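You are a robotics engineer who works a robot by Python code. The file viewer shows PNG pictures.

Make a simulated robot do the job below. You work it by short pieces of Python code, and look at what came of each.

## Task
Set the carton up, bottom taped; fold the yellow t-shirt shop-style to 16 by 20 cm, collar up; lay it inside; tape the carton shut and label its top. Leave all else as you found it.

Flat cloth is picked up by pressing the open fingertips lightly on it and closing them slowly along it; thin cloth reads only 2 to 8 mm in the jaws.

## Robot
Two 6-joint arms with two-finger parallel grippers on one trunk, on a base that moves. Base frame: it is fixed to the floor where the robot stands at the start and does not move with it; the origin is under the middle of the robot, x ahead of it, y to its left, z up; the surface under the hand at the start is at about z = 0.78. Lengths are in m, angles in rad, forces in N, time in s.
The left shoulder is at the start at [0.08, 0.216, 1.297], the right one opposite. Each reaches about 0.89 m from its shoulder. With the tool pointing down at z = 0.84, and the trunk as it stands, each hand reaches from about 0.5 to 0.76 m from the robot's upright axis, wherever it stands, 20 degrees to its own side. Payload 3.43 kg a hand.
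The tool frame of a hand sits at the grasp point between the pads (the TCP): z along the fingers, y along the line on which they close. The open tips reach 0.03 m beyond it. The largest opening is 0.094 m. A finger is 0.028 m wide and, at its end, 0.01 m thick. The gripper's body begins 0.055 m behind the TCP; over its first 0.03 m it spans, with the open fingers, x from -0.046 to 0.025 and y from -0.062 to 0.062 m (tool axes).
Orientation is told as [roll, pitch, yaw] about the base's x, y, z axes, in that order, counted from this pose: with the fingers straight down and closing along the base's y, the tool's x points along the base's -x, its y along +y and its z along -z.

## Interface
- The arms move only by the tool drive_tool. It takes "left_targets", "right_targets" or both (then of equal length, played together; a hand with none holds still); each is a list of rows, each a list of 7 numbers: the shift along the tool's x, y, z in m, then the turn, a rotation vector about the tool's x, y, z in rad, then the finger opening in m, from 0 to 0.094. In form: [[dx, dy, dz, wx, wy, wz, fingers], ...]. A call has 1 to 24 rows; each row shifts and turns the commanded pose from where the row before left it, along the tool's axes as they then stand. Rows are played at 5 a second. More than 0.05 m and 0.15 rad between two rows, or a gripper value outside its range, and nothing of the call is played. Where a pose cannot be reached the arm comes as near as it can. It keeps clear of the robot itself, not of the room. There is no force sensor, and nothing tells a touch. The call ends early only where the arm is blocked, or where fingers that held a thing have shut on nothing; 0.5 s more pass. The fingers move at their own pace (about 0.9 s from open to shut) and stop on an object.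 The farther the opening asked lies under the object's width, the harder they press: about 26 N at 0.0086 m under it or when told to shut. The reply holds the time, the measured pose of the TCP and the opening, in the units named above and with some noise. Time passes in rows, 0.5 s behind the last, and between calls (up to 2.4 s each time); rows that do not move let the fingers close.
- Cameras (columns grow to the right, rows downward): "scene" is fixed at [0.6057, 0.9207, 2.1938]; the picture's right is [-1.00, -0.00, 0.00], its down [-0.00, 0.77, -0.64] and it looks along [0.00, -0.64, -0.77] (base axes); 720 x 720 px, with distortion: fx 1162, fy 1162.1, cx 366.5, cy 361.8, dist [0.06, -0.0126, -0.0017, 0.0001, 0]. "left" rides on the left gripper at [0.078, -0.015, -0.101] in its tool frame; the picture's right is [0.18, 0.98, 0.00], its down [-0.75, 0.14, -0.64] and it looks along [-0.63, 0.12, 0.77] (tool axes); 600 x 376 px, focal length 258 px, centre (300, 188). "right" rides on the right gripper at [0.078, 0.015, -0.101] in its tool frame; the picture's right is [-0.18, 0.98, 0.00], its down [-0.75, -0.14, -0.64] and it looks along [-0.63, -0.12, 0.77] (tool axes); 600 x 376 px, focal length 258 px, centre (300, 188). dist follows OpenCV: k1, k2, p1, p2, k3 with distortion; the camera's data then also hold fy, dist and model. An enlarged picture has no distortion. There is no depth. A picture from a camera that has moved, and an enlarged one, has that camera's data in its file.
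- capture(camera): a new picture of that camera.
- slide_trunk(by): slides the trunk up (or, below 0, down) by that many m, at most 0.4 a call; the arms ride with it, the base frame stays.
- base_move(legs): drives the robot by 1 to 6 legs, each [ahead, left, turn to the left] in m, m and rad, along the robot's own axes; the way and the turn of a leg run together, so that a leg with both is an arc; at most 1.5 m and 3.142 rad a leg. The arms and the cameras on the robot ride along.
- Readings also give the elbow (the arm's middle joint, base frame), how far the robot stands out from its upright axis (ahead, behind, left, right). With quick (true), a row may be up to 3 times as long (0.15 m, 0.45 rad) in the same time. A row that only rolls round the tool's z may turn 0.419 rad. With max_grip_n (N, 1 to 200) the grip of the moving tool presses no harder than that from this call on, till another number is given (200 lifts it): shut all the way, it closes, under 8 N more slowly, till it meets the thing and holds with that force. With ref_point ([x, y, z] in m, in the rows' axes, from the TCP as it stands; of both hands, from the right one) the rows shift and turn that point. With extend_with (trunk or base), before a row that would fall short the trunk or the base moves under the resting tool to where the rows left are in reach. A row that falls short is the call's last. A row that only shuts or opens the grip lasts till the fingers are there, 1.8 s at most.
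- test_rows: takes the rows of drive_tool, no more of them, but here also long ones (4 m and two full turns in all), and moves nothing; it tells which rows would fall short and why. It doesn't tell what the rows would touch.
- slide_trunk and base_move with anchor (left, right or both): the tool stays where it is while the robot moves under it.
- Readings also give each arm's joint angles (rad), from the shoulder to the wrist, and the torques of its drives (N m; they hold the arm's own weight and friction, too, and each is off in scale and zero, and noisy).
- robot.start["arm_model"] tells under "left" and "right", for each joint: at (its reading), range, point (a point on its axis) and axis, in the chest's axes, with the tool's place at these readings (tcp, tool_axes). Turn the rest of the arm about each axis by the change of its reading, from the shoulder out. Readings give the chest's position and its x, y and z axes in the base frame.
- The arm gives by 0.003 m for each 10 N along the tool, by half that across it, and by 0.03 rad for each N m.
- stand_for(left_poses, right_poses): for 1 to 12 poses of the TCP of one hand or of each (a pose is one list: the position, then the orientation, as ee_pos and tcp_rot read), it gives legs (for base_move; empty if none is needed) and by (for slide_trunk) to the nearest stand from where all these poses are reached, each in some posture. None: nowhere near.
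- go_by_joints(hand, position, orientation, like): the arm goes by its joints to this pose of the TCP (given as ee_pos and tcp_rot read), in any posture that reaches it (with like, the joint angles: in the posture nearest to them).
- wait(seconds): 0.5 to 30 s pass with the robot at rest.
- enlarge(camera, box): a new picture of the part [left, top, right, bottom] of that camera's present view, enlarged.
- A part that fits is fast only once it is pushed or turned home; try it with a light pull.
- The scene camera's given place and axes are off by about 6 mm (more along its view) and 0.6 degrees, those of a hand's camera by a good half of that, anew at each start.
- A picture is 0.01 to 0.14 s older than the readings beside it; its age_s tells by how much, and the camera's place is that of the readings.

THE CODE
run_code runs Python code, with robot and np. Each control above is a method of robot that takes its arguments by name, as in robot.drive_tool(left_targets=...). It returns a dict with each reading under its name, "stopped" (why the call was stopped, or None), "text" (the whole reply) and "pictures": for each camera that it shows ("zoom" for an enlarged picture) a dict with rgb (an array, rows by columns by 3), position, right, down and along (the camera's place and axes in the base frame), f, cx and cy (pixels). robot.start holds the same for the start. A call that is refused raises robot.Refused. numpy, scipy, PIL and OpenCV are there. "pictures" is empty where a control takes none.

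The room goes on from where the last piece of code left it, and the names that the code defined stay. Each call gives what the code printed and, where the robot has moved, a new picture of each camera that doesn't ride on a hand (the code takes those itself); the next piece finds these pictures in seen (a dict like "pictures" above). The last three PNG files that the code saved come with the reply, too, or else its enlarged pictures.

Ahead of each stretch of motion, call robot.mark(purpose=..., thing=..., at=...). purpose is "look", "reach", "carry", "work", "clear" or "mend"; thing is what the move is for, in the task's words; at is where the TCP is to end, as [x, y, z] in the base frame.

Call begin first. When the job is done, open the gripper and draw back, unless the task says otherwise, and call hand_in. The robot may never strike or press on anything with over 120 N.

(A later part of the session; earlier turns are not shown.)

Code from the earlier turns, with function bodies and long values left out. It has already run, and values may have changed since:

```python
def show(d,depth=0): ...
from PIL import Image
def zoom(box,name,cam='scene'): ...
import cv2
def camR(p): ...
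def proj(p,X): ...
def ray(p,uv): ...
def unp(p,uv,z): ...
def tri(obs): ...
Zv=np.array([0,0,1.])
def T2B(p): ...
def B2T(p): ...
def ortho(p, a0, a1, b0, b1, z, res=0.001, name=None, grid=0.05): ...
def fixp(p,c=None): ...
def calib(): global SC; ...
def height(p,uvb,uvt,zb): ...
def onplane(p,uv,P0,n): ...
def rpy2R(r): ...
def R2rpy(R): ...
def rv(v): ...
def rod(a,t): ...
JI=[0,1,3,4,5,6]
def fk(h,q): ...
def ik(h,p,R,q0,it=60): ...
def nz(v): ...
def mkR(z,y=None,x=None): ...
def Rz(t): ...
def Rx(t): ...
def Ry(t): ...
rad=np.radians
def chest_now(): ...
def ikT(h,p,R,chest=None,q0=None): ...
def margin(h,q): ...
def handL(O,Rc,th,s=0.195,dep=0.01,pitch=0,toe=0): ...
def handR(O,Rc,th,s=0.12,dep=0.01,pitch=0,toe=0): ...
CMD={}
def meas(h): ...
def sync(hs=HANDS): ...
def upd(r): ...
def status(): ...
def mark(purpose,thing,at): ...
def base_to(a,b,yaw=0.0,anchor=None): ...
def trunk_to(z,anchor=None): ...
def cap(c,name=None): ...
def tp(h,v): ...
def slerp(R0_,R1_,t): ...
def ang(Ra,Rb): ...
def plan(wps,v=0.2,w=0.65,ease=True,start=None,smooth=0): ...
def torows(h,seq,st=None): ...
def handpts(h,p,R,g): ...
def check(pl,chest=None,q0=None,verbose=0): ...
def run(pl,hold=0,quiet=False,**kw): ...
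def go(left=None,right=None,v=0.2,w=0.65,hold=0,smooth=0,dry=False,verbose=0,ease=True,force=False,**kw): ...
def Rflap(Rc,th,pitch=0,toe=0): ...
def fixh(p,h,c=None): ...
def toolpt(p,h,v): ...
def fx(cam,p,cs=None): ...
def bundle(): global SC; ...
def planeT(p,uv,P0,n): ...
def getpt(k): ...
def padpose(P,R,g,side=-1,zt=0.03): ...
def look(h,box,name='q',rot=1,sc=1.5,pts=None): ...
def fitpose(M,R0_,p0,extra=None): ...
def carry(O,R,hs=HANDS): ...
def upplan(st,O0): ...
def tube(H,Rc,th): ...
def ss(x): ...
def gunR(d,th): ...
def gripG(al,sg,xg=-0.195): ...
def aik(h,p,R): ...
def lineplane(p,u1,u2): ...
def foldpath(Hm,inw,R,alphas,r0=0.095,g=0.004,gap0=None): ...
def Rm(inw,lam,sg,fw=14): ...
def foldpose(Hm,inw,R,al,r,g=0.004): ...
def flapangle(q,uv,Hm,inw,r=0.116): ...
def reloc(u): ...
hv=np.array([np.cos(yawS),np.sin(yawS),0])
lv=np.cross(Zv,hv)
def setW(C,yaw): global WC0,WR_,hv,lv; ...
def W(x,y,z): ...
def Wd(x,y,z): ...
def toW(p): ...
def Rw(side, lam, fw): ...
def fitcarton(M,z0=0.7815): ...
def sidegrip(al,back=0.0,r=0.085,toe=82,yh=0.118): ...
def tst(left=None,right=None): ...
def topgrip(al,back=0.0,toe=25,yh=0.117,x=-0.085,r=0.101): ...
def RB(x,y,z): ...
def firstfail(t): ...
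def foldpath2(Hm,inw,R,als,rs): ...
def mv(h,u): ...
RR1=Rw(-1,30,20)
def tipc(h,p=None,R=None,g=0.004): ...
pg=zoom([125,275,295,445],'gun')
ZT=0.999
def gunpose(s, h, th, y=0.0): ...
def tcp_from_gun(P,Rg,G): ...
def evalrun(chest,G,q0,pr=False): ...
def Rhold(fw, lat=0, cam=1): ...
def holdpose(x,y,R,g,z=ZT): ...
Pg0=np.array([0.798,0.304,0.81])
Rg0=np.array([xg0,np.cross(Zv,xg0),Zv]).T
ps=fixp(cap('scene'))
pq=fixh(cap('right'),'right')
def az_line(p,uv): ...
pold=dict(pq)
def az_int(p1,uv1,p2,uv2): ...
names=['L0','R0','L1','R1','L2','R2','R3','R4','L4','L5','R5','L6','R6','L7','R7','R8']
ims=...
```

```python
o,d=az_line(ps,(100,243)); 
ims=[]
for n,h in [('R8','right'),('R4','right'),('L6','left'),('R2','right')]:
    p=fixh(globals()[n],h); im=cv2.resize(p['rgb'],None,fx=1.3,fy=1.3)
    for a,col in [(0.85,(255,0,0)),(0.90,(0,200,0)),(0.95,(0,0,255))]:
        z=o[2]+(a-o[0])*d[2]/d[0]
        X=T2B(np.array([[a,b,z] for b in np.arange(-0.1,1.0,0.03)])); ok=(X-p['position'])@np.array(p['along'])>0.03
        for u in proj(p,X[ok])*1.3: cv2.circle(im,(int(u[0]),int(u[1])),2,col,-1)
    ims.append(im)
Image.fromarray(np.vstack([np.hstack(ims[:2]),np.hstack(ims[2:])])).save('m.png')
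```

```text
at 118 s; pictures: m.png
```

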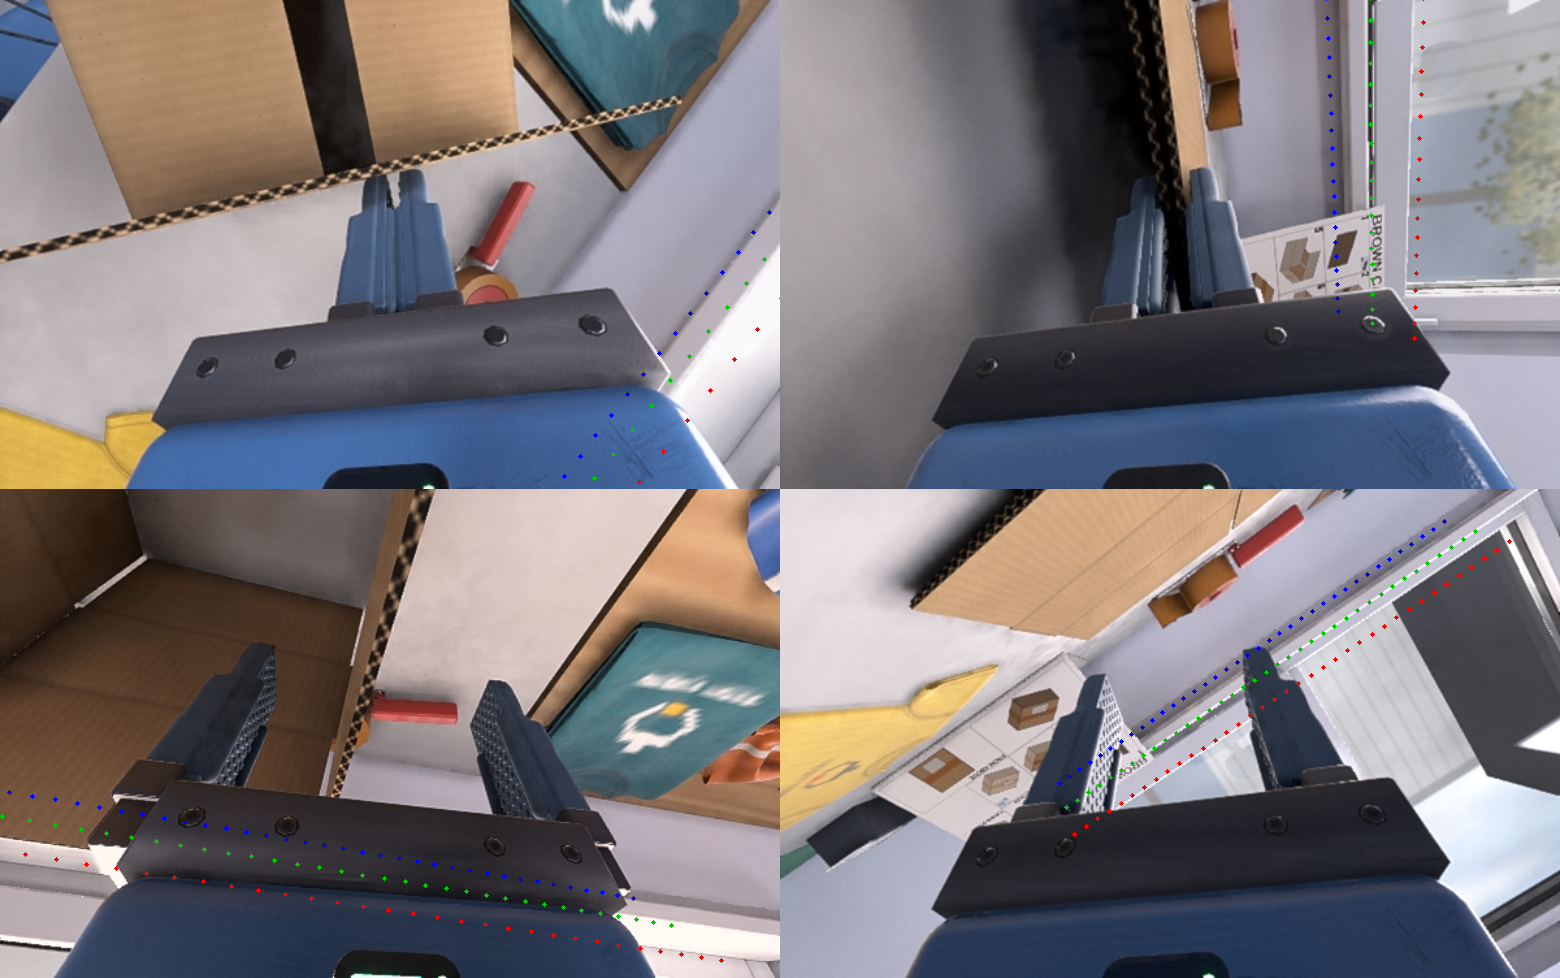

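```python
status()
STAND=np.array([0.09,0.08,1.325,rad(65)])
G=gripG(rad(-25),1,-0.19); G=(G[0]+np.array([0,0,0.011]),G[1])
pf,Rf=tcp_from_gun(Pg0,Rg0,G); print('grasp',pf,Rf.round(2))
for z in (1.29,1.31,1.325):
    q,e,P=ikT('right',pf,Rf,[0.09,0.08,z,rad(65)],[0,0.5,0,1,0,-1.5,2]); print(z,q[JI].round(2),e,P[2],P[4])
    print('   run',evalrun([0.09,0.08,z,rad(65)],G,[0,0.3,0,1.5,1.5,-1.5,0],pr=(z==1.31)))
    for fw in (45,55):
        R=Rhold(fw); p=holdpose(-0.10,0,R,0.04)
        for dz in (0,0.08):
            q,e,P=ikT('left',p+[0,0,dz],R,[0.09,0.08,z,rad(65)],[-0.5,0.2,0,1.9,0.3,-1.2,0]); print('   hold',fw,dz,q[JI].round(2),round(e,4),toW(P[2]).round(2),toW(P[4]).round(2))
```

```text
left p [0.3554 0.5587 1.1279] err mm [ 0.9 -4.3 -0.7] rot err [-0.002 -0.002  0.   ] gap 0.0041 q [-0.05  0.06  2.04  0.75 -1.71 -1.25] tau [-0.02 12.72  7.44  0.74  0.37  0.09]
right p [0.4458 0.4794 1.0371] err mm [-5.4  0.8  3.6] rot err [0.011 0.014 0.005] gap 0.004 q [-0.15 -0.03  1.92  0.47 -1.5   1.66] tau [-1.32  7.43  3.64 -0.03  0.03 -0.05]
t 118.0 chest [0.0896 0.1606 1.5011] yaw 49.4 stopped None
grasp [0.7934 0.4969 0.821 ] [[-0.18  0.98 -0.08]
 [ 0.89  0.2   0.41]
 [ 0.42  0.   -0.91]]
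1.29 [ 0.51  0.82  0.66  0.41 -1.32  1.92] 6.262046963300743e-06 [0.5555 0.2299 1.0705] [0.8105 0.412  1.0068]
   run (np.float64(9.824770258282976e-05), np.float64(0.05158777143287585))
   hold 45 0 [-0.91  0.2   2.3  -0.47 -1.81  0.39] 0.0 [-0.43  0.14  0.94] [-0.26  0.    1.18]
   hold 45 0.08 [-0.91  0.41  2.36 -0.51 -2.01  0.25] 0.0144 [-0.37  0.09  0.97] [-0.26  0.    1.26]
   hold 55 0 [-0.97  0.08  2.33 -0.57 -1.59  0.45] 0.0 [-0.46  0.16  0.93] [-0.28  0.    1.15]
   hold 55 0.08 [-0.97  0.29  2.42 -0.6  -1.83  0.29] 0.0 [-0.41  0.11  0.95] [-0.28  0.    1.23]
1.31 [ 0.51  0.86  0.53  0.42 -1.23  1.88] 3.38155023515279e-05 [0.5619 0.2345 1.1012] [0.8105 0.412  1.0069]
(-0.024, -0.047, 90) [ 0.22  0.79  0.82  2.01 -1.53  1.59] e0.000 elb [-0.13 -0.21  1.08] wr [ 0.19 -0.2   1.06]
(-0.012, -0.047, 90) [ 0.22  0.73  0.92  2.   -1.51  1.63] e0.000 elb [-0.14 -0.21  1.07] wr [ 0.18 -0.2   1.06]
(-0.012, 0, 88) [ 0.22  0.73  1.08  1.99 -1.46  1.74] e0.000 elb [-0.14 -0.21  1.06] wr [ 0.18 -0.2   1.1 ]
(0, 0.012, 85) [ 0.22  0.68  1.22  1.99 -1.44  1.77] e0.000 elb [-0.15 -0.21  1.05] wr [ 0.16 -0.2   1.12]
(0.08, 0.012, 78) [ 0.21  0.42  1.67  1.97 -1.41  1.84] e0.000 elb [-0.23 -0.21  0.99] wr [ 0.07 -0.2   1.12]
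(0.15, 0.012, 70) [ 0.2   0.21  1.99  1.97 -1.42  1.81] e0.000 elb [-0.3  -0.21  0.96] wr [-0.02 -0.2   1.12]
(0.21, 0.012, 55) [ 0.19 -0.02  2.26  1.97 -1.5   1.6 ] e0.000 elb [-0.38 -0.21  0.95] wr [-0.11 -0.2   1.11]
(0.272, 0.012, 42) [ 0.16 -0.27  2.46  1.95 -1.6   1.34] e0.000 elb [-0.47 -0.22  0.95] wr [-0.19 -0.2   1.11]
(0.284, 0, 38) [ 0.15 -0.36  2.47  1.93 -1.65  1.2 ] e0.000 elb [-0.5  -0.22  0.96] wr [-0.21 -0.2   1.09]
(0.284, -0.05, 38) [ 0.15 -0.41  2.34  1.91 -1.71  1.03] e0.000 elb [-0.52 -0.23  0.96] wr [-0.21 -0.2   1.04]
(0.284, -0.05, 62) [ 0.17 -0.27  2.29  1.97 -1.52  1.51] e0.000 elb [-0.47 -0.22  0.95] wr [-0.17 -0.2   1.06]
   run (np.float64(9.01632154938288e-05), np.float64(0.09906119657489487))
   hold 45 0 [-0.91  0.16  2.28 -0.46 -1.75  0.42] 0.0 [-0.44  0.14  0.96] [-0.26  0.    1.18]
   hold 45 0.08 [-0.91  0.35  2.35 -0.5  -1.99  0.29] 0.0 [-0.39  0.1   0.98] [-0.26  0.    1.26]
   hold 55 0 [-0.97  0.04  2.3  -0.57 -1.53  0.49] 0.0 [-0.47  0.17  0.95] [-0.28  0.    1.15]
   hold 55 0.08 [-0.97  0.23  2.4  -0.59 -1.77  0.34] 0.0001 [-0.42  0.12  0.97] [-0.28  0.    1.23]
1.325 [ 0.51  0.92  0.35  0.44 -1.12  1.83] 9.857681971503633e-05 [0.5724 0.242  1.1359] [0.8104 0.412  1.0069]
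   run (np.float64(5.28862638723785e-05), np.float64(0.13631612013963812))
   hold 45 0 [-0.91  0.13  2.26 -0.46 -1.7   0.44] 0.0 [-0.45  0.15  0.97] [-0.26  0.    1.18]
   hold 45 0.08 [-0.91  0.31  2.34 -0.49 -1.94  0.32] 0.0001 [-0.4   0.11  0.99] [-0.26  0.    1.26]
   hold 55 0 [-0.97  0.02  2.28 -0.57 -1.49  0.52] 0.0 [-0.48  0.17  0.96] [-0.28  0.    1.15]
   hold 55 0.08 [-0.97  0.19  2.39 -0.58 -1.73  0.37] 0.0001 [-0.44  0.13  0.98] [-0.28  0.    1.23]
at 118 s; pictures: none, as the robot has not moved
```

```python
STAND=np.array([0.09,0.08,1.31,rad(65)])
def pre(p,R,stand,dz=None):
    c,Rc=chest_now(); Rs=Rz(stand[3]); M=Rc@Rs.T; s=np.array(stand[:3],float)
    if dz is not None: s[2]=c[2]-dz
    return c+M@(np.array(p)-s),M@R
ph=pf-0.085*Rf[:,2]+np.array([-0.03,-0.015,0.0])
pR1,RR_1=pre(ph,Rf,STAND)
RH=Rhold(50); pHov=holdpose(-0.10,0,RH,0.094)+[0,0,0.10]
pL1,RL_1=pre(pHov,RH,STAND,dz=0)
print(pR1,pL1,toW(pL1))
HRm=W(0,-0.1185,0.9975)
rel=foldpath(HRm,lv,RR1,rad(np.array([75,55,35])),r0=0.097)
cL=CMD['left']
Rw_=[(p,RR1,None) for p in rel]+[(rel[-1]*0.65+pR1*0.35+[0,0,0.035],slerp(RR1,RR_1,0.35),0.025),(pR1,RR_1,0.06)]
Lw_=[(cL[0],cL[1],None)]*2+[(cL[0]+[0,0,0.005],cL[1],None),(cL[0]*0.65+pL1*0.35+[0,0,0.012],slerp(cL[1],RL_1,0.35),0.03),(pL1,RL_1,0.094)]
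pl=go(left=Lw_,right=Rw_,v=[0.1,0.12,0.14,0.2,0.22],dry=True,smooth=1,verbose=4)
def handdist(pl):
    from scipy.spatial.distance import cdist
    out=[]
    for a,b in zip(pl['left'],pl['right']):
        A=np.vstack([handpts('left',*a),a[0]-0.2*a[1][:,2]]);B=np.vstack([handpts('right',*b),b[0]-0.2*b[1][:,2]]); out.append(cdist(A,B).min())
    return np.round(out,3)
print(handdist(pl)); print([round(handpts('left',*a)[:,2].min(),3) for a in pl['left']])
```

```text
[0.8436 0.3309 1.0893] [0.4213 0.4263 1.1291] [-0.0603 -0.0637  1.1291]
   left 0 [0.355 0.563 1.129] q [-0.04  0.07  2.03  0.75 -1.72 -1.26] e0.000 elb [0.02 0.41 1.14] wr [0.22 0.62 1.27]
   left 4 [0.355 0.562 1.132] q [-0.05  0.07  2.04  0.75 -1.73 -1.25] e0.000 elb [0.02 0.41 1.14] wr [0.22 0.62 1.28]
   left 8 [0.377 0.517 1.14 ] q [-0.27 -0.08  2.21  0.48 -1.42 -0.76] e0.000 elb [-0.02  0.37  1.14] wr [0.22 0.53 1.28]
   left 12 [0.404 0.461 1.134] q [-0.7  -0.13  2.23 -0.15 -1.24  0.09] e0.000 elb [-0.03  0.36  1.14] wr [0.26 0.41 1.27]
   left 15 [0.421 0.426 1.129] q [-0.94 -0.04  2.13 -0.52 -1.37  0.61] e0.000 elb [-0.    0.36  1.14] wr [0.29 0.34 1.26]
check left rows 16 ikerr 0.0001 margin 0.28 dq 0.23 handzmin 1.0956 armzmin 1.163 q [-0.94 -0.04  2.13 -0.52 -1.37  0.61]
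   right 0 [0.443 0.482 1.042] q [-0.17 -0.02  1.94  0.45 -1.51  1.69] e0.000 elb [0.32 0.11 1.14] wr [0.48 0.37 1.21]
   right 4 [0.457 0.466 1.11 ] q [-0.11  0.03  2.11  0.47 -1.73  1.74] e0.000 elb [0.33 0.12 1.14] wr [0.49 0.36 1.28]
   right 8 [0.59  0.416 1.141] q [ 0.22  0.19  2.03  0.53 -1.9   1.85] e0.000 elb [0.39 0.14 1.15] wr [0.61 0.31 1.32]
   right 12 [0.746 0.364 1.112] q [ 0.46  0.41  1.62  0.47 -1.81  1.94] e0.000 elb [0.47 0.15 1.18] wr [0.75 0.27 1.29]
   right 15 [0.844 0.331 1.089] q [ 0.56  0.62  1.22  0.41 -1.66  2.02] e0.000 elb [0.54 0.15 1.23] wr [0.84 0.24 1.28]
check right rows 16 ikerr 0.0000 margin 0.11 dq 0.14 handzmin 1.0066 armzmin 1.093 q [ 0.56  0.62  1.22  0.41 -1.66  2.02]
[0.069 0.071 0.067 0.075 0.085 0.103 0.123 0.145 0.169 0.193 0.218 0.238 0.259 0.282 0.303 0.319]
[np.float64(1.096), np.float64(1.096), np.float64(1.096), np.float64(1.096), np.float64(1.099), np.float64(1.101), np.float64(1.103), np.float64(1.105), np.float64(1.106), np.float64(1.105), np.float64(1.104), np.float64(1.102), np.float64(1.101), np.float64(1.1), np.float64(1.1), np.float64(1.099)]
at 118 s; pictures: none, as the robot has not moved
```

```python
mark('reach','tape gun',pf)
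r=run(pl)
if not r['stopped']:
    r=base_to(STAND[0],STAND[1],STAND[3])
pz=zoom([170,300,490,620],'c'); pl_=cap('left'); pr_=cap('right')
```

```text
["left joints allow a turn about the tool's z of: [3.491, -2.269]", "right joints allow a turn about the tool's z of: [0.873, -4.887]"]
left p [0.4222 0.423  1.1284] err mm [ 0.9 -3.3 -0.7] rot err [-0.001 -0.002 -0.001] gap 0.0938 q [-0.96 -0.04  2.12 -0.53 -1.37  0.61] tau [-0.52 10.49  8.01 -0.41  0.63  0.01]
right p [0.8401 0.333  1.085 ] err mm [-3.5  2.1 -4.3] rot err [0.007 0.012 0.001] gap 0.0607 q [ 0.56  0.61  1.22  0.42 -1.66  2.02] tau [-1.09 18.37  5.16  0.08 -0.02 -0.19]
t 122.1 chest [0.0901 0.1611 1.5011] yaw 49.4 stopped None
left p [0.3398 0.4208 1.1292] err mm [0. 0. 0.] rot err [0. 0. 0.] gap 0.0938 q [-0.96 -0.04  2.13 -0.53 -1.37  0.62] tau [-0.43 10.42  6.59 -0.51  0.64  0.05]
right p [0.7657 0.4472 1.0855] err mm [0. 0. 0.] rot err [0. 0. 0.] gap 0.0607 q [ 0.56  0.61  1.22  0.42 -1.66  2.02] tau [-1.18 18.66  4.76  0.14  0.02 -0.14]
t 124.0 chest [0.0906 0.0791 1.5011] yaw 65.1 stopped None
at 124 s; pictures: scene, c.png, left.png, right.png
```

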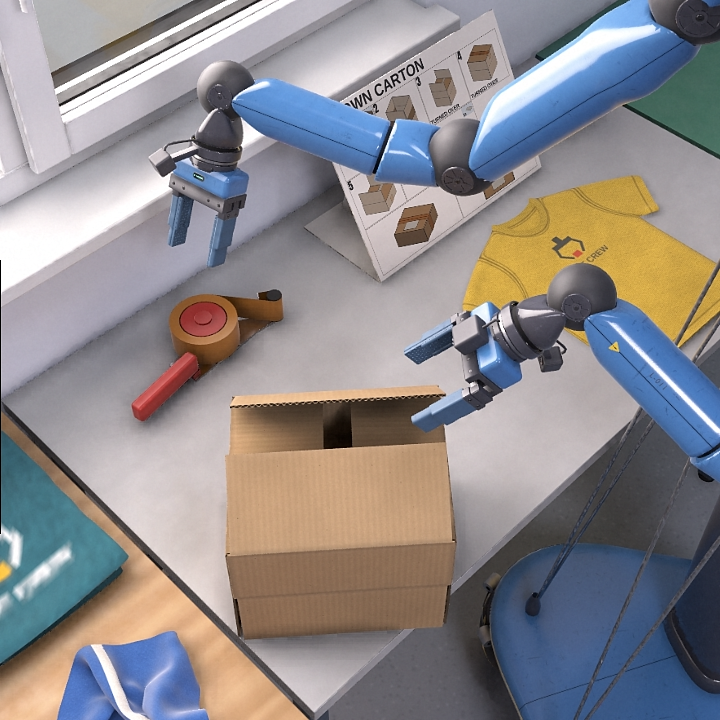

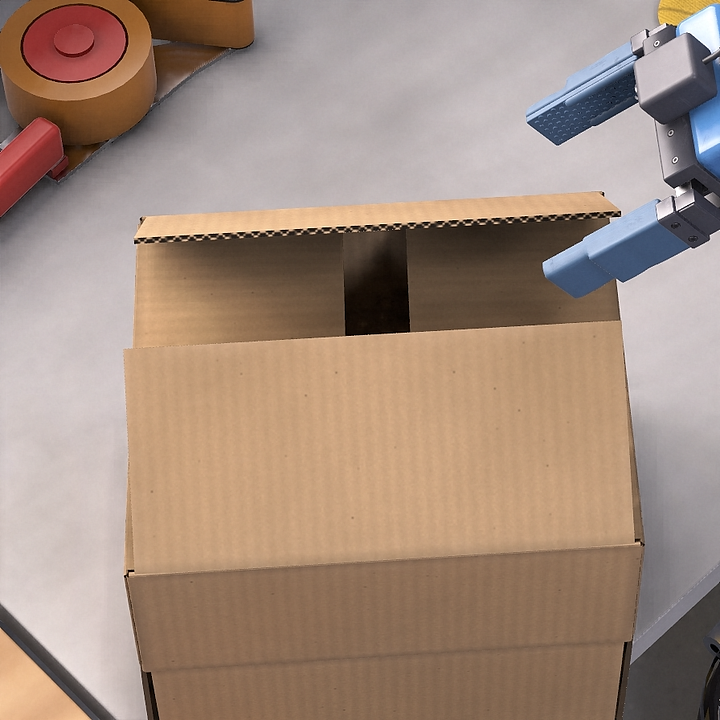

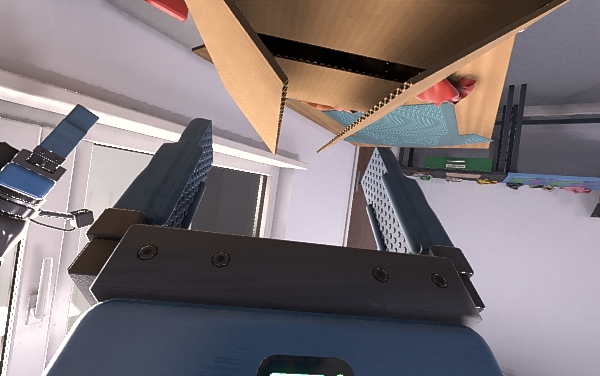

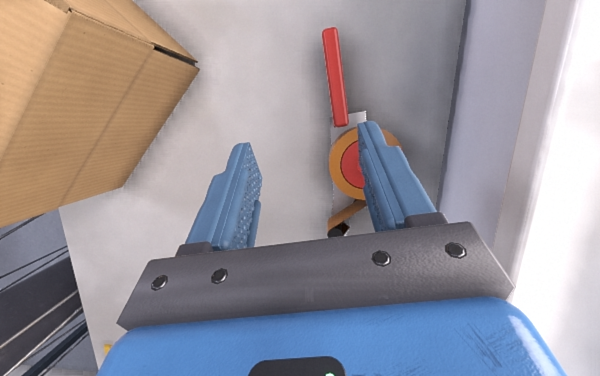

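```python
pz=fixp(zoom([190,360,490,660],'c')); qL=look('left',[150,0,550,250],'ql',rot=2); qR=look('right',[240,0,440,250],'qr',rot=0,sc=1.3)
```

```text
at 124 s; pictures: c.png, ql.png, qr.png
```

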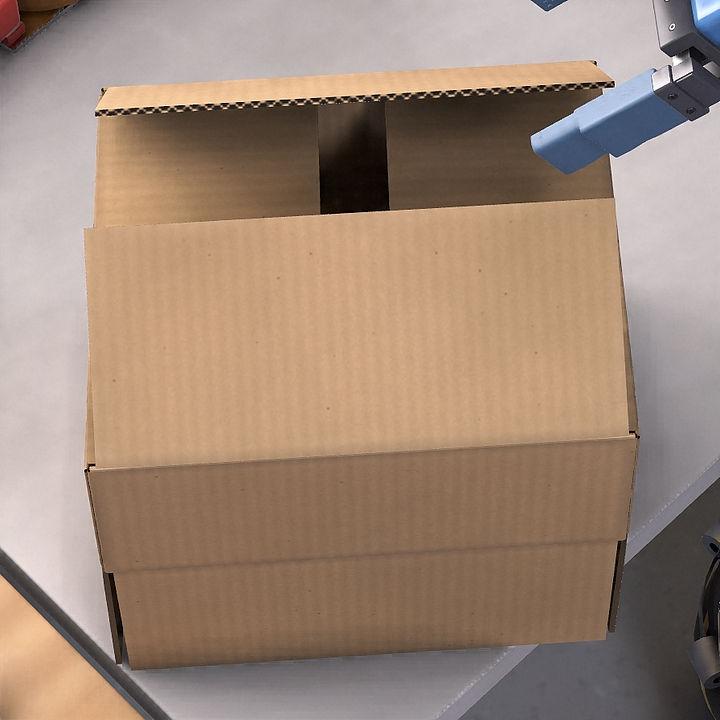

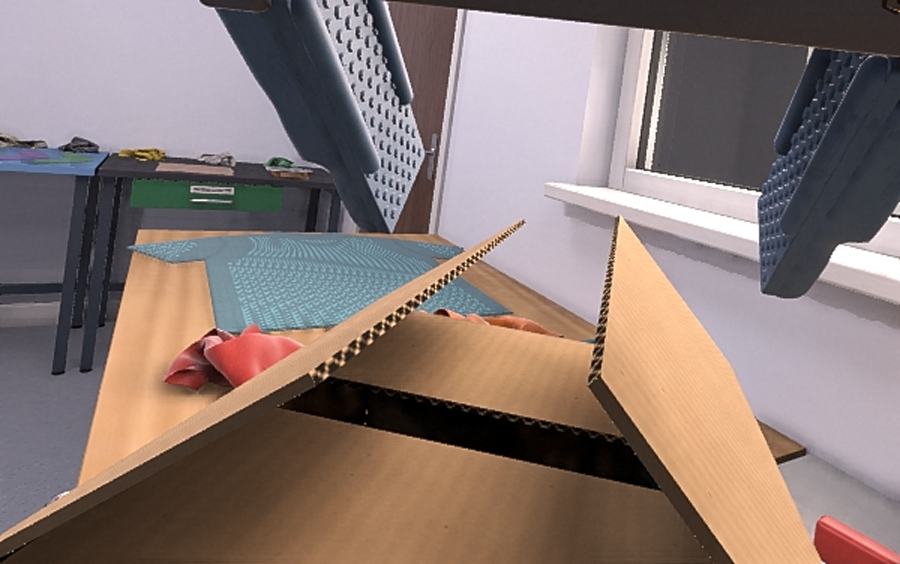

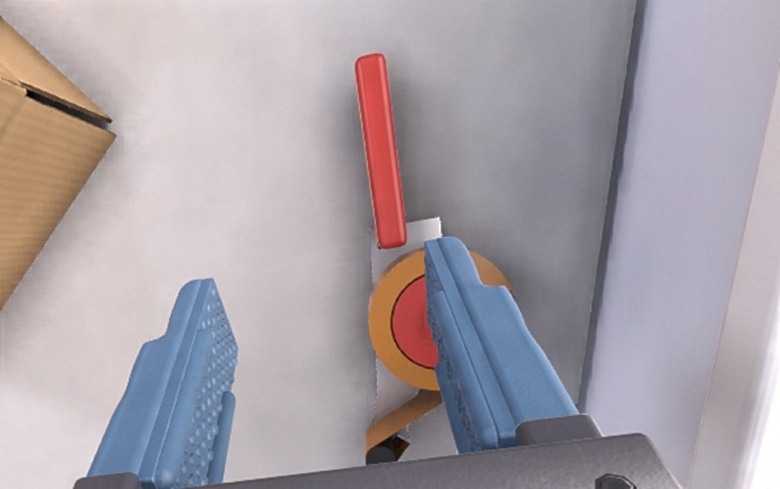

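```python
def unrot(q,uv,rot,sc):
    h,w=q['rgb'].shape[:2]; u,v=(uv[0]+0.5)/sc-0.5,(uv[1]+0.5)/sc-0.5
    return {0:(u,v),1:(w-1-v,u),2:(w-1-u,h-1-v),3:(v,h-1-u)}[rot%4]
for uv,z in [((89,468),0.998),((636,435),0.998),((102,90),0.998),((596,62),0.998),((104,572),0.897),((627,539),0.897),((131,669),0.7815),((605,639),0.7815),((119,663),0.783),((611,632),0.783)]:
    P=B2T(unp(pz,uv,z))[0]; print(uv,P,toW(P))
for n,u1,u2 in [('Lfar',(85,228),(523,221)),('Lnear',(614,198),(312,375)),('Rfar',(95,113),(620,218)),('Rnear',(614,85),(594,380))]:
    X,e=tri([(pz,u1),(qL,unrot(qL,u2,2,1.5))]); print(n,toW(B2T(X)),np.round(e,4))
pg=fixp(pg) if False else fixp(zoom([125,275,295,445],'gun'))
for n,u1,u2 in [('h end',(50,558),(370,56)),('h front',(284,338),(392,245)),('plate corner',(188,381),(440,218))]:
    X,e=tri([(pg,u1),(qR,unrot(qR,u2,0,1.3))]); print(n,B2T(X),np.round(e,4))
```

```text
(89, 468) [0.3886 0.7094 0.998 ] [0.1381 0.1409 0.998 ]
(636, 435) [0.2178 0.4994 0.998 ] [-0.1326  0.1402  0.998 ]
(102, 90) [0.5697 0.5553 0.998 ] [ 0.1334 -0.0968  0.998 ]
(596, 62) [0.3989 0.344  0.998 ] [-0.1383 -0.0984  0.998 ]
(104, 572) [0.3882 0.7115 0.897 ] [0.1395 0.1426 0.897 ]
(627, 539) [0.2161 0.4994 0.897 ] [-0.1337  0.1416  0.897 ]
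(131, 669) [0.3876 0.7058 0.7815] [0.1347 0.1394 0.7815]
(605, 639) [0.2217 0.5019 0.7815] [-0.1282  0.1388  0.7815]
(119, 663) [0.3943 0.7087 0.783 ] [0.1412 0.1361 0.783 ]
(611, 632) [0.2219 0.497  0.783 ] [-0.1318  0.1355  0.783 ]
Lfar [0.1345 0.0477 1.0699] [0. 0.]
Lnear [-0.1277  0.0464  1.0706] [0.0009 0.0009]
Rfar [ 0.129  -0.0149  1.0825] [0.0005 0.0005]
Rnear [-0.1342 -0.014   1.0842] [0.0004 0.0004]
h end [0.7719 0.5953 0.8241] [0.0003 0.0003]
h front [0.7961 0.4721 0.8245] [0.0003 0.0003]
plate corner [0.8348 0.4934 0.7837] [0.0002 0.0002]
at 124 s; pictures: gun.png
```

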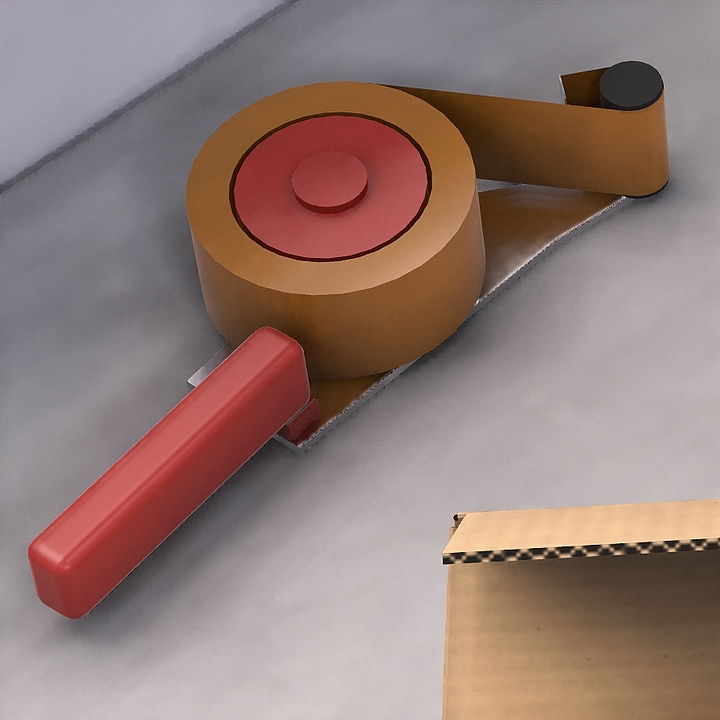

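```python
setW(W(0.0001,0.0215,0),np.arctan2(hv[1],hv[0])+rad(0.25)); print(WC0,np.degrees(np.arctan2(hv[1],hv[0])))
r=trunk_to(1.31,anchor='left')
qR=look('right',[150,0,450,250],'qr',rot=0,sc=1.3); ps=cap('scene')
```

```text
[0.3937 0.527  0.    ] 50.978259032019515
left p [0.3395 0.4216 1.1292] err mm [0. 0. 0.] rot err [0. 0. 0.] gap 0.0938 q [-0.96  0.35  2.4  -0.56 -1.95  0.27] tau [-1.24 15.25  4.68 -0.26  0.7   0.12]
right p [0.7658 0.4487 0.8945] err mm [0. 0. 0.] rot err [0. 0. 0.] gap 0.0607 q [ 0.56  0.61  1.22  0.42 -1.66  2.02] tau [-1.33 19.25  5.    0.07 -0.13 -0.07]
t 127.3 chest [0.0907 0.0805 1.3099] yaw 65.1 stopped None
at 127 s; pictures: scene, qr.png, scene.png
```

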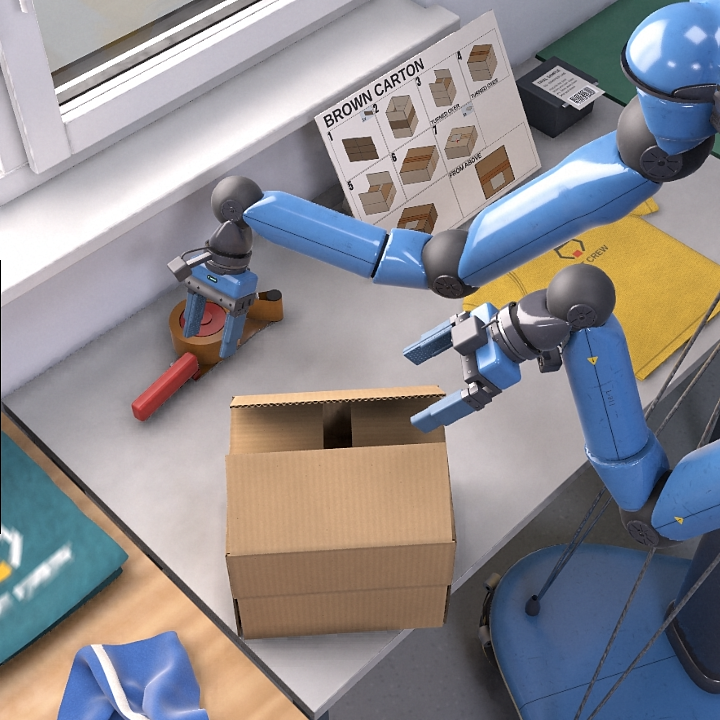

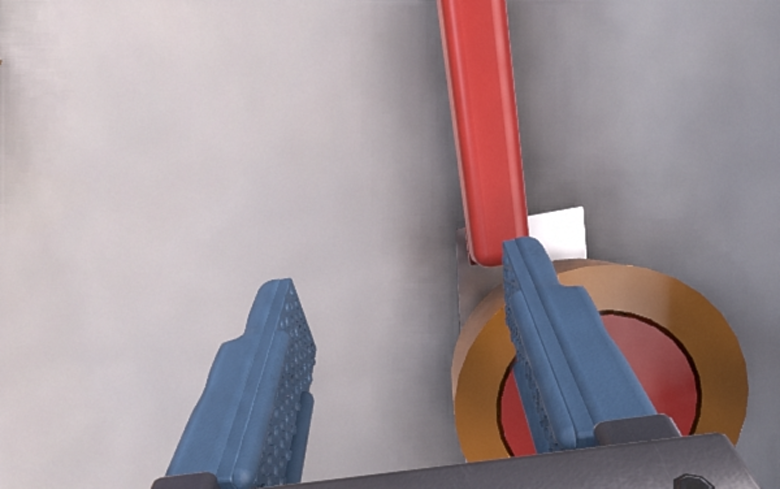

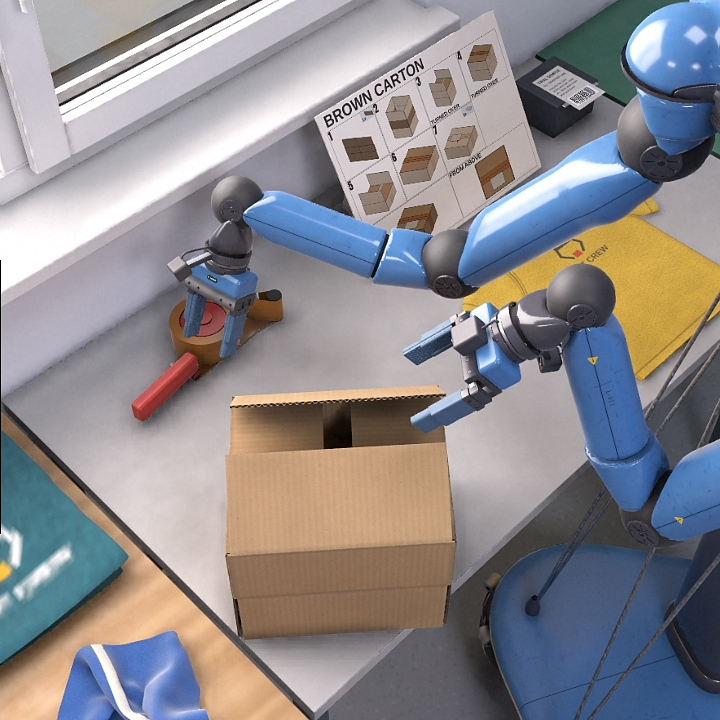

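```python
for uv in [(439,0),(508,0),(468,240),(527,235)]:
    print(uv,B2T(unp(qR,unrot(qR,uv,0,1.3),0.8225))[0])
print(B2T(unp(qR,unrot(qR,(497,266),0,1.3),0.8225))[0])
def tentpath(x,R,als,r=0.096,yc=0.0):
    out=[]
    for a in als:
        y=0.1185-r*np.sin(rad(a)); g=min(0.094,2*y); z=ZT+r*np.cos(rad(a))
        out.append((holdpose(x,yc,R,g,z),R,g))
    return out
RH=Rhold(50)
Lw_=[(holdpose(-0.105,-0.006,RH,0.094,1.088),RH,0.094)]+tentpath(-0.105,RH,[47],yc=-0.005)+tentpath(-0.105,RH,[58],yc=-0.003)+tentpath(-0.105,RH,[70,80,90])
for x in Lw_: print(toW(x[0]).round(3),round(x[2],3))
```

```text
(439, 0) [0.7681 0.557  0.8225]
(508, 0) [0.7911 0.5569 0.8225]
(468, 240) [0.7835 0.479  0.8225]
(527, 235) [0.805  0.4815 0.8225]
[0.7951 0.4698 0.8225]
[-0.119 -0.006  1.118] 0.094
[-0.119 -0.005  1.094] 0.094
[-0.119 -0.003  1.08 ] 0.074
[-0.119  0.     1.062] 0.057
[-0.119  0.     1.046] 0.048
[-0.119  0.     1.029] 0.045
at 127 s; pictures: none, as the robot has not moved
```

```python
xg0=nz([0.192,-0.981,0]); Rg0=np.array([xg0,np.cross(Zv,xg0),Zv]).T
pf=np.array([0.7912,0.4965,0.821]); Rf=Rg0@G[1]
c0=CMD['right'][0]; w1=np.array([0.7905,0.491,0.868])
Rw_=[(c0*0.5+w1*0.5+[0,0,0.002],slerp(CMD['right'][1],Rf,0.5),0.055),(w1,Rf,0.05)]+[(w1+(pf-w1)*u,Rf,0.05) for u in (0.3,0.6,0.85,1.0)]
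mark('reach','tape gun, the other hand holding the bottom flaps down',pf)
r=go(left=Lw_,right=Rw_,v=0.08,hold=1)
qR=look('right',[150,0,450,250],'qr',rot=0,sc=1.3); pz=fixp(zoom([190,360,490,660],'c'))
```

```text
check left rows 9 ikerr 0.0001 margin 0.07 dq 0.05 handzmin 0.9990 armzmin 1.063 q [-0.9   0.06  2.35 -0.49 -1.64  0.42]
check right rows 9 ikerr 0.0000 margin 0.37 dq 0.11 handzmin 0.7879 armzmin 0.887 q [ 0.51  0.83  0.58  0.42 -1.25  1.9 ]
["left joints allow a turn about the tool's z of: [3.316, -2.443]", "right joints allow a turn about the tool's z of: [1.047, -4.887]"]
left p [0.3183 0.4348 1.0312] err mm [-0.5  0.3  2.2] rot err [ 0.007 -0.008  0.004] gap 0.0466 q [-0.91  0.06  2.35 -0.5  -1.63  0.43] tau [-0.66  7.89  4.11  0.13  0.06  0.03]
right p [0.7904 0.4955 0.8207] err mm [-0.8 -1.  -0.3] rot err [ 0.002  0.    -0.001] gap 0.0499 q [ 0.52  0.82  0.6   0.42 -1.25  1.9 ] tau [-0.7  20.61  4.89  0.1  -0.1  -0.08]
t 129.4 chest [0.0901 0.0799 1.31  ] yaw 65.1 stopped None
at 129 s; pictures: scene, qr.png, c.png
```

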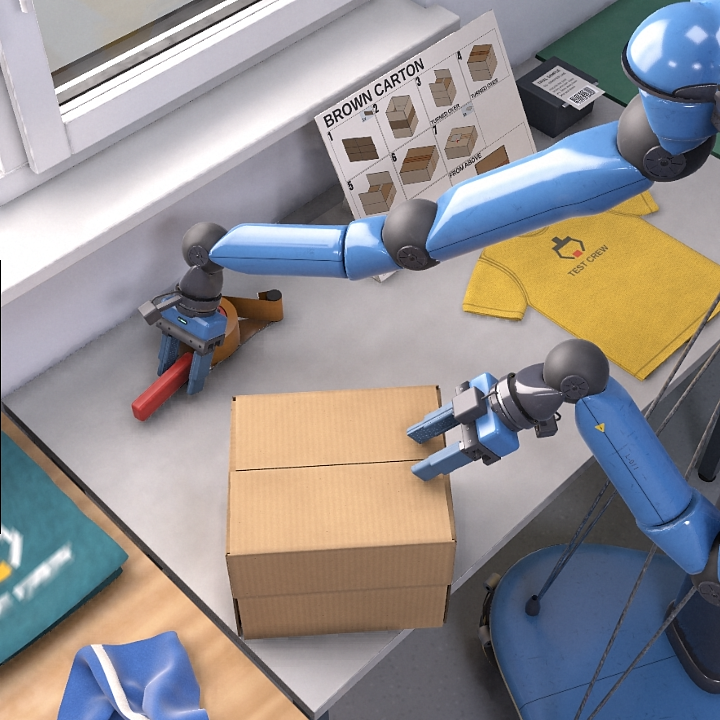

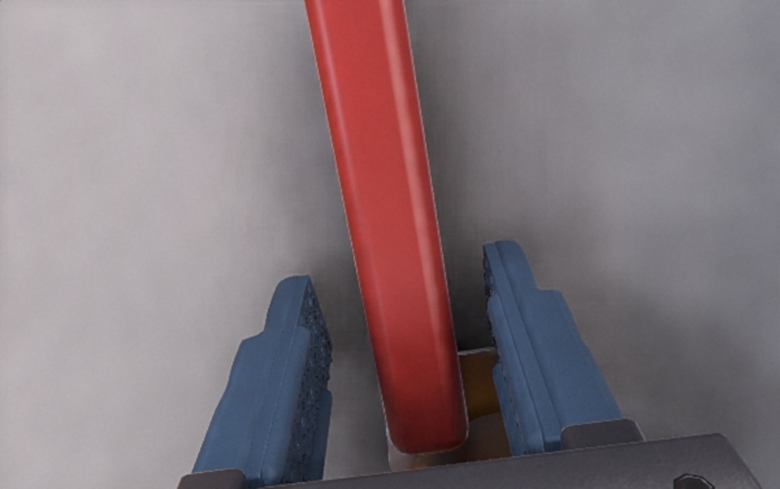

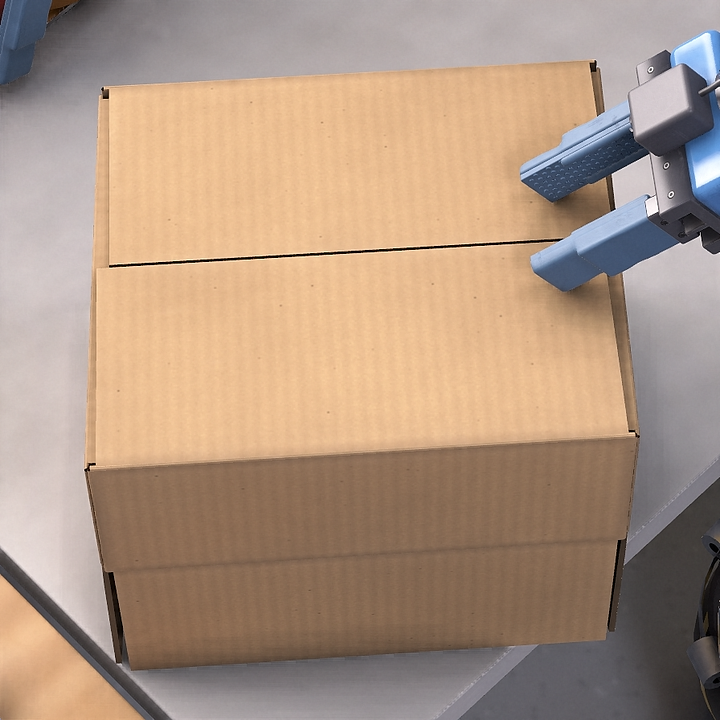

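```python
status()
PF_GUN=(CMD['right'][0].copy(),CMD['right'][1].copy())
mark('reach','tape gun',pf)
cL=CMD['left']; cR=CMD['right']
r=run({'right':[(cR[0],cR[1],0.0)]},quiet=True); status()
PF_MEAS=meas('right')
mark('carry','tape gun',W(0.19,0,1.15))
r=go(left=[(cL[0]-[0,0,0.0045],None,None)],right=[(cR[0]+np.array([-0.015,-0.005,0.075]),None,0.0)],v=0.1)
pg2=fixp(zoom([110,220,310,420],'gun')); qR=look('right',[150,0,450,250],'qr',rot=0,sc=1.3)
```

```text
left p [0.3183 0.4348 1.0312] err mm [-0.5  0.3  2.2] rot err [ 0.007 -0.008  0.004] gap 0.0466 q [-0.91  0.06  2.35 -0.5  -1.63  0.43] tau [-0.66  7.89  4.11  0.13  0.06  0.03]
right p [0.7904 0.4955 0.8207] err mm [-0.8 -1.  -0.3] rot err [ 0.002  0.    -0.001] gap 0.0499 q [ 0.52  0.82  0.6   0.42 -1.25  1.9 ] tau [-0.7  20.61  4.89  0.1  -0.1  -0.08]
t 129.4 chest [0.0901 0.0799 1.31  ] yaw 65.1 stopped None
["right joints allow a turn about the tool's z of: [1.047, -4.887]"]
left p [0.3183 0.435  1.0312] err mm [-0.5  0.4  2.2] rot err [ 0.007 -0.008  0.004] gap 0.0466 q [-0.91  0.06  2.35 -0.5  -1.63  0.43] tau [-0.41  8.49  4.55  0.08  0.08  0.07]
right p [0.7912 0.496  0.8207] err mm [ 0.  -0.5 -0.3] rot err [0.002 0.    0.   ] gap 0.0265 q [ 0.52  0.83  0.58  0.42 -1.25  1.9 ] tau [-0.52 20.92  4.47  0.08 -0.21  0.  ]
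t 130.4 chest [0.0901 0.08   1.31  ] yaw 65.1 stopped None
check left rows 5 ikerr 0.0000 margin 0.22 dq 0.01 handzmin 0.9945 armzmin 1.059 q [-0.9   0.05  2.34 -0.49 -1.62  0.43]
check right rows 5 ikerr 0.0000 margin 0.45 dq 0.13 handzmin 0.7973 armzmin 0.897 q [ 0.51  0.72  1.03  0.39 -1.55  2.04]
["left joints allow a turn about the tool's z of: [3.316, -2.443]", "right joints allow a turn about the tool's z of: [0.873, -5.061]"]
left p [0.3186 0.4338 1.0304] err mm [-0.1 -0.8  5.9] rot err [ 0.015 -0.015  0.003] gap 0.0466 q [-0.91  0.05  2.35 -0.5  -1.62  0.44] tau [-0.57  2.7   1.45  0.74 -0.96  0.09]
right p [0.7754 0.4904 0.8954] err mm [-0.8 -1.1 -0.6] rot err [ 0.01   0.005 -0.002] gap 0.0263 q [ 0.51  0.71  1.04  0.4  -1.56  2.04] tau [-0.77 23.38  5.81  0.18  0.14 -0.23]
t 132.0 chest [0.0904 0.0797 1.31  ] yaw 65.1 stopped None
at 132 s; pictures: scene, gun.png, qr.png
```

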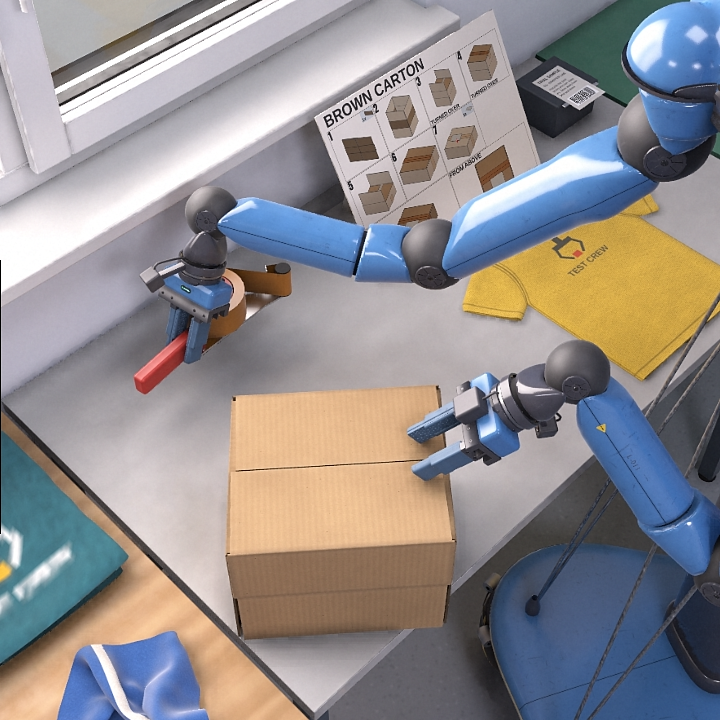

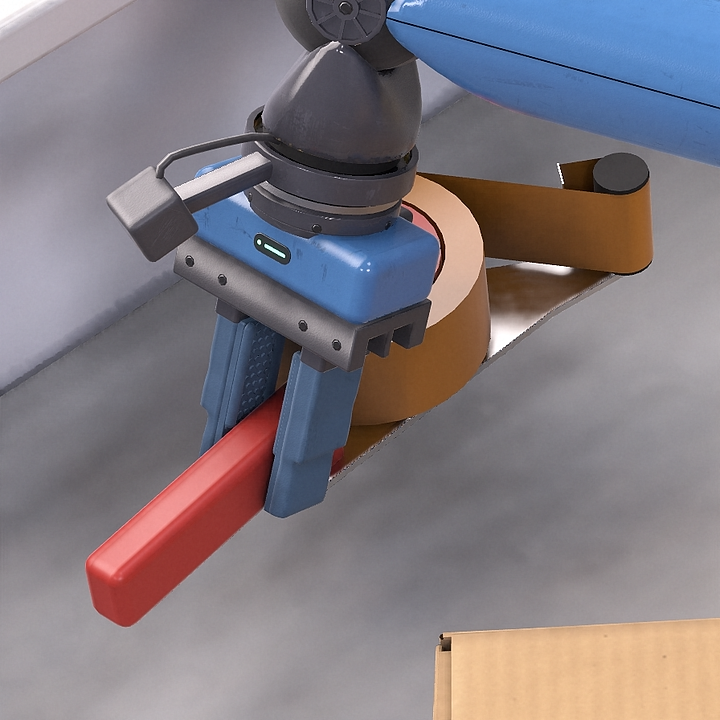

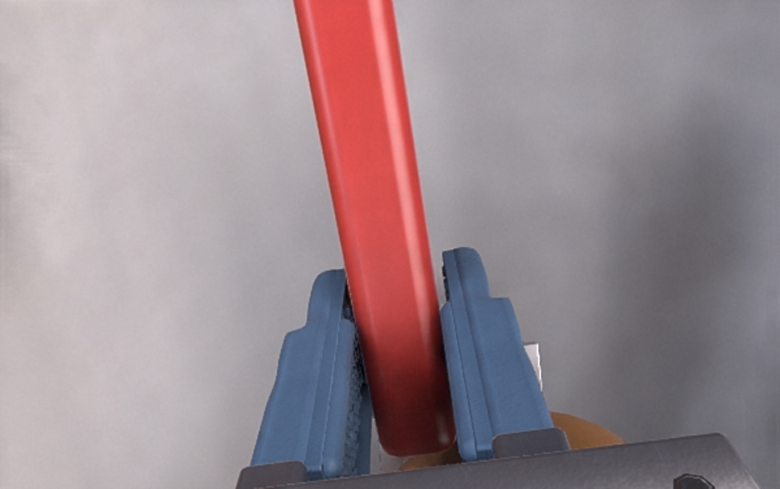

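```python
def totool(P,pose): return (np.array(P)-pose[0])@pose[1]
rt=B2T(unp(pg,(631,84),0.835))[0]; print('roller top',rt)
bt=B2T(unp(pg,(561,76),0.834))[0]; print('blade top',bt)
GP={'rollertop':rt,'hend':np.array([0.7719,0.5953,0.8243]),'blade':bt}
GT={k:totool(v,PF_MEAS) for k,v in GP.items()}
p,R=meas('right')
for k,v in GT.items(): print(k,v.round(4),proj(pg2,T2B(p+R@v)).round(1))
print('px per mm',np.linalg.norm(proj(pg2,T2B(rt+[0,0,0.076]))-proj(pg2,T2B(rt+[0,0,0.075]))))
print((rt-PF_MEAS[0])@Rg0,(bt-rt)@Rg0)
```

```text
roller top [0.7993 0.3028 0.835 ]
blade top [0.8215 0.319  0.834 ]
rollertop [-0.167  -0.0291 -0.094 ] [[614.1 165.7]]
hend [0.0932 0.0001 0.0397] [[101.1 570.3]]
blade [-0.1569 -0.0043 -0.0882] [[552.5 158.8]]
px per mm 1.6503481539210616
[ 0.1911 -0.0291  0.0143] [-0.0116  0.0249 -0.001 ]
at 132 s; pictures: none, as the robot has not moved
```

```python
# gun frame in tool frame (origin: roller centre in the tape's mid-plane)
Pg0=rt-np.array([0,0,0.025])
def setG(Pg,Rg,pose):
    global G
    G=((pose[0]-Pg)@Rg,Rg.T@pose[1])
setG(Pg0,Rg0,PF_MEAS); print(G[0])
GPTS=np.array([[0.012*np.cos(t),0.012*np.sin(t),z] for t in np.arange(0,6.28,0.785) for z in(-0.028,0.025)]+[[-0.0116,0.025,z] for z in(-0.028,0.025)]+[[-0.103+0.055*np.cos(t),0.058+0.055*np.sin(t),z] for t in np.arange(0,6.28,0.52) for z in(-0.028,0.025)]+[[-0.19,0,-0.028],[-0.19,0.07,-0.028],[-0.1,-0.002,-0.028],[-0.05,-0.005,-0.028]]+[[-0.293,y,z] for y in(0.018,0.041) for z in(-0.018,0.016)])
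def gun_from_tcp(p,R): Rg=R@G[1].T; return p-Rg@G[0],Rg
def gunpts(p,R): P,Rg=gun_from_tcp(p,R); return GPTS@Rg.T+P
def boxdist(X,half=(0.136,0.12),ztop=None):
    w=toW(X); d=np.stack([np.abs(w[:,0])-half[0],np.abs(w[:,1])-half[1],w[:,2]-(ztop or ZT)],1)
    return np.where((d>0).any(1),np.linalg.norm(np.maximum(d,0),axis=1),d.max(1)).min()
def GW(s,h,th,y=0.0,g=0.0): return tcp_from_gun(*gunpose(s,h,th,y),G)+(g,)
e1=GW(-0.045,-0.025,90,-0.02); e2=GW(-0.032,-0.045,90)
c0=CMD['right']
mid=(c0[0]*0.5+e1[0]*0.5+Wd(0.0,0,0.03),slerp(c0[1],e1[1],0.5),0.0)
pl=go(right=[mid,e1,e2],v=[0.2,0.2,0.08],w=0.68,smooth=1,dry=True,verbose=4)
print([ (round(boxdist(gunpts(p,R)),3),round(gunpts(p,R)[:,2].min(),2),round(gunpts(p,R)[:,0].max(),2)) for p,R,g in pl['right']])
```

```text
[-0.1911  0.0291  0.0107]
   right 0 [0.765 0.5   0.912] q [ 0.5   0.71  1.07  0.46 -1.59  2.05] e0.000 elb [0.53 0.22 1.06] wr [0.79 0.41 1.09]
   right 4 [0.698 0.554 1.01 ] q [ 0.5   0.7   1.19  0.97 -1.65  2.07] e0.000 elb [0.53 0.22 1.06] wr [0.78 0.41 1.12]
   right 8 [0.628 0.609 1.093] q [ 0.41  0.72  1.12  1.46 -1.54  1.98] e0.000 elb [0.52 0.24 1.06] wr [0.76 0.45 1.11]
   right 12 [0.559 0.663 1.154] q [ 0.24  0.83  0.8   1.95 -1.52  1.64] e0.000 elb [0.5  0.29 1.09] wr [0.7  0.54 1.08]
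   right 15 [0.526 0.673 1.145] q [ 0.18  0.81  0.78  2.01 -1.5   1.56] e0.000 elb [0.49 0.3  1.09] wr [0.67 0.56 1.06]
check right rows 16 ikerr 0.0001 margin 0.36 dq 0.13 handzmin 0.8786 armzmin 0.975 q [ 0.18  0.81  0.78  2.01 -1.5   1.56]
[(np.float64(0.165), np.float64(0.86), np.float64(0.87)), (np.float64(0.149), np.float64(0.86), np.float64(0.85)), (np.float64(0.13), np.float64(0.87), np.float64(0.84)), (np.float64(0.108), np.float64(0.87), np.float64(0.82)), (np.float64(0.087), np.float64(0.88), np.float64(0.8)), (np.float64(0.07), np.float64(0.89), np.float64(0.79)), (np.float64(0.067), np.float64(0.89), np.float64(0.77)), (np.float64(0.051), np.float64(0.9), np.float64(0.74)), (np.float64(0.033), np.float64(0.9), np.float64(0.72)), (np.float64(0.019), np.float64(0.91), np.float64(0.7)), (np.float64(0.015), np.float64(0.92), np.float64(0.68)), (np.float64(0.02), np.float64(0.94), np.float64(0.65)), (np.float64(0.028), np.float64(0.95), np.float64(0.63)), (np.float64(0.029), np.float64(0.95), np.float64(0.61)), (np.float64(0.024), np.float64(0.95), np.float64(0.6)), (np.float64(0.02), np.float64(0.94), np.float64(0.59))]
at 132 s; pictures: none, as the robot has not moved
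```

```python
e1=GW(-0.062,-0.03,96,-0.02)
mid=(c0[0]*0.5+e1[0]*0.5+Wd(0.005,0,0.03),slerp(c0[1],e1[1],0.5),0.0)
pl=go(right=[mid,e1,e2],v=[0.2,0.2,0.08],w=0.68,smooth=1,dry=True)
print(min(boxdist(gunpts(p,R)) for p,R,g in pl['right'][:-3]))
mark('carry','tape gun',e2[0])
r=run(pl)
pg3=fixp(zoom([120,350,340,570],'gun')); qL=look('left',[200,60,450,240],'ql',rot=2)
```

```text
check right rows 17 ikerr 0.9325 margin 0.00 dq 1.67 handzmin 0.8787 armzmin 0.975 q [ 0.18  2.16  0.03  1.42 -2.   -0.48]
0.024758188303371804
["right joints allow a turn about the tool's z of: [1.396, -4.538]"]
left p [0.3183 0.434  1.0304] err mm [-0.5 -0.6  5.9] rot err [ 0.015 -0.015  0.003] gap 0.0466 q [-0.91  0.05  2.35 -0.5  -1.62  0.44] tau [-0.43  3.25  1.73  0.77 -0.97  0.05]
right p [0.5268 0.671  1.1431] err mm [ 0.7 -2.4 -2. ] rot err [-0.017 -0.009 -0.009] gap 0.0263 q [ 0.19  0.79  0.82  1.99 -1.49  1.59] tau [-0.75 23.68  5.85  1.28 -0.19 -0.25]
t 136.6 chest [0.0899 0.0799 1.31  ] yaw 65.1 stopped None
at 137 s; pictures: scene, gun.png, ql.png
```

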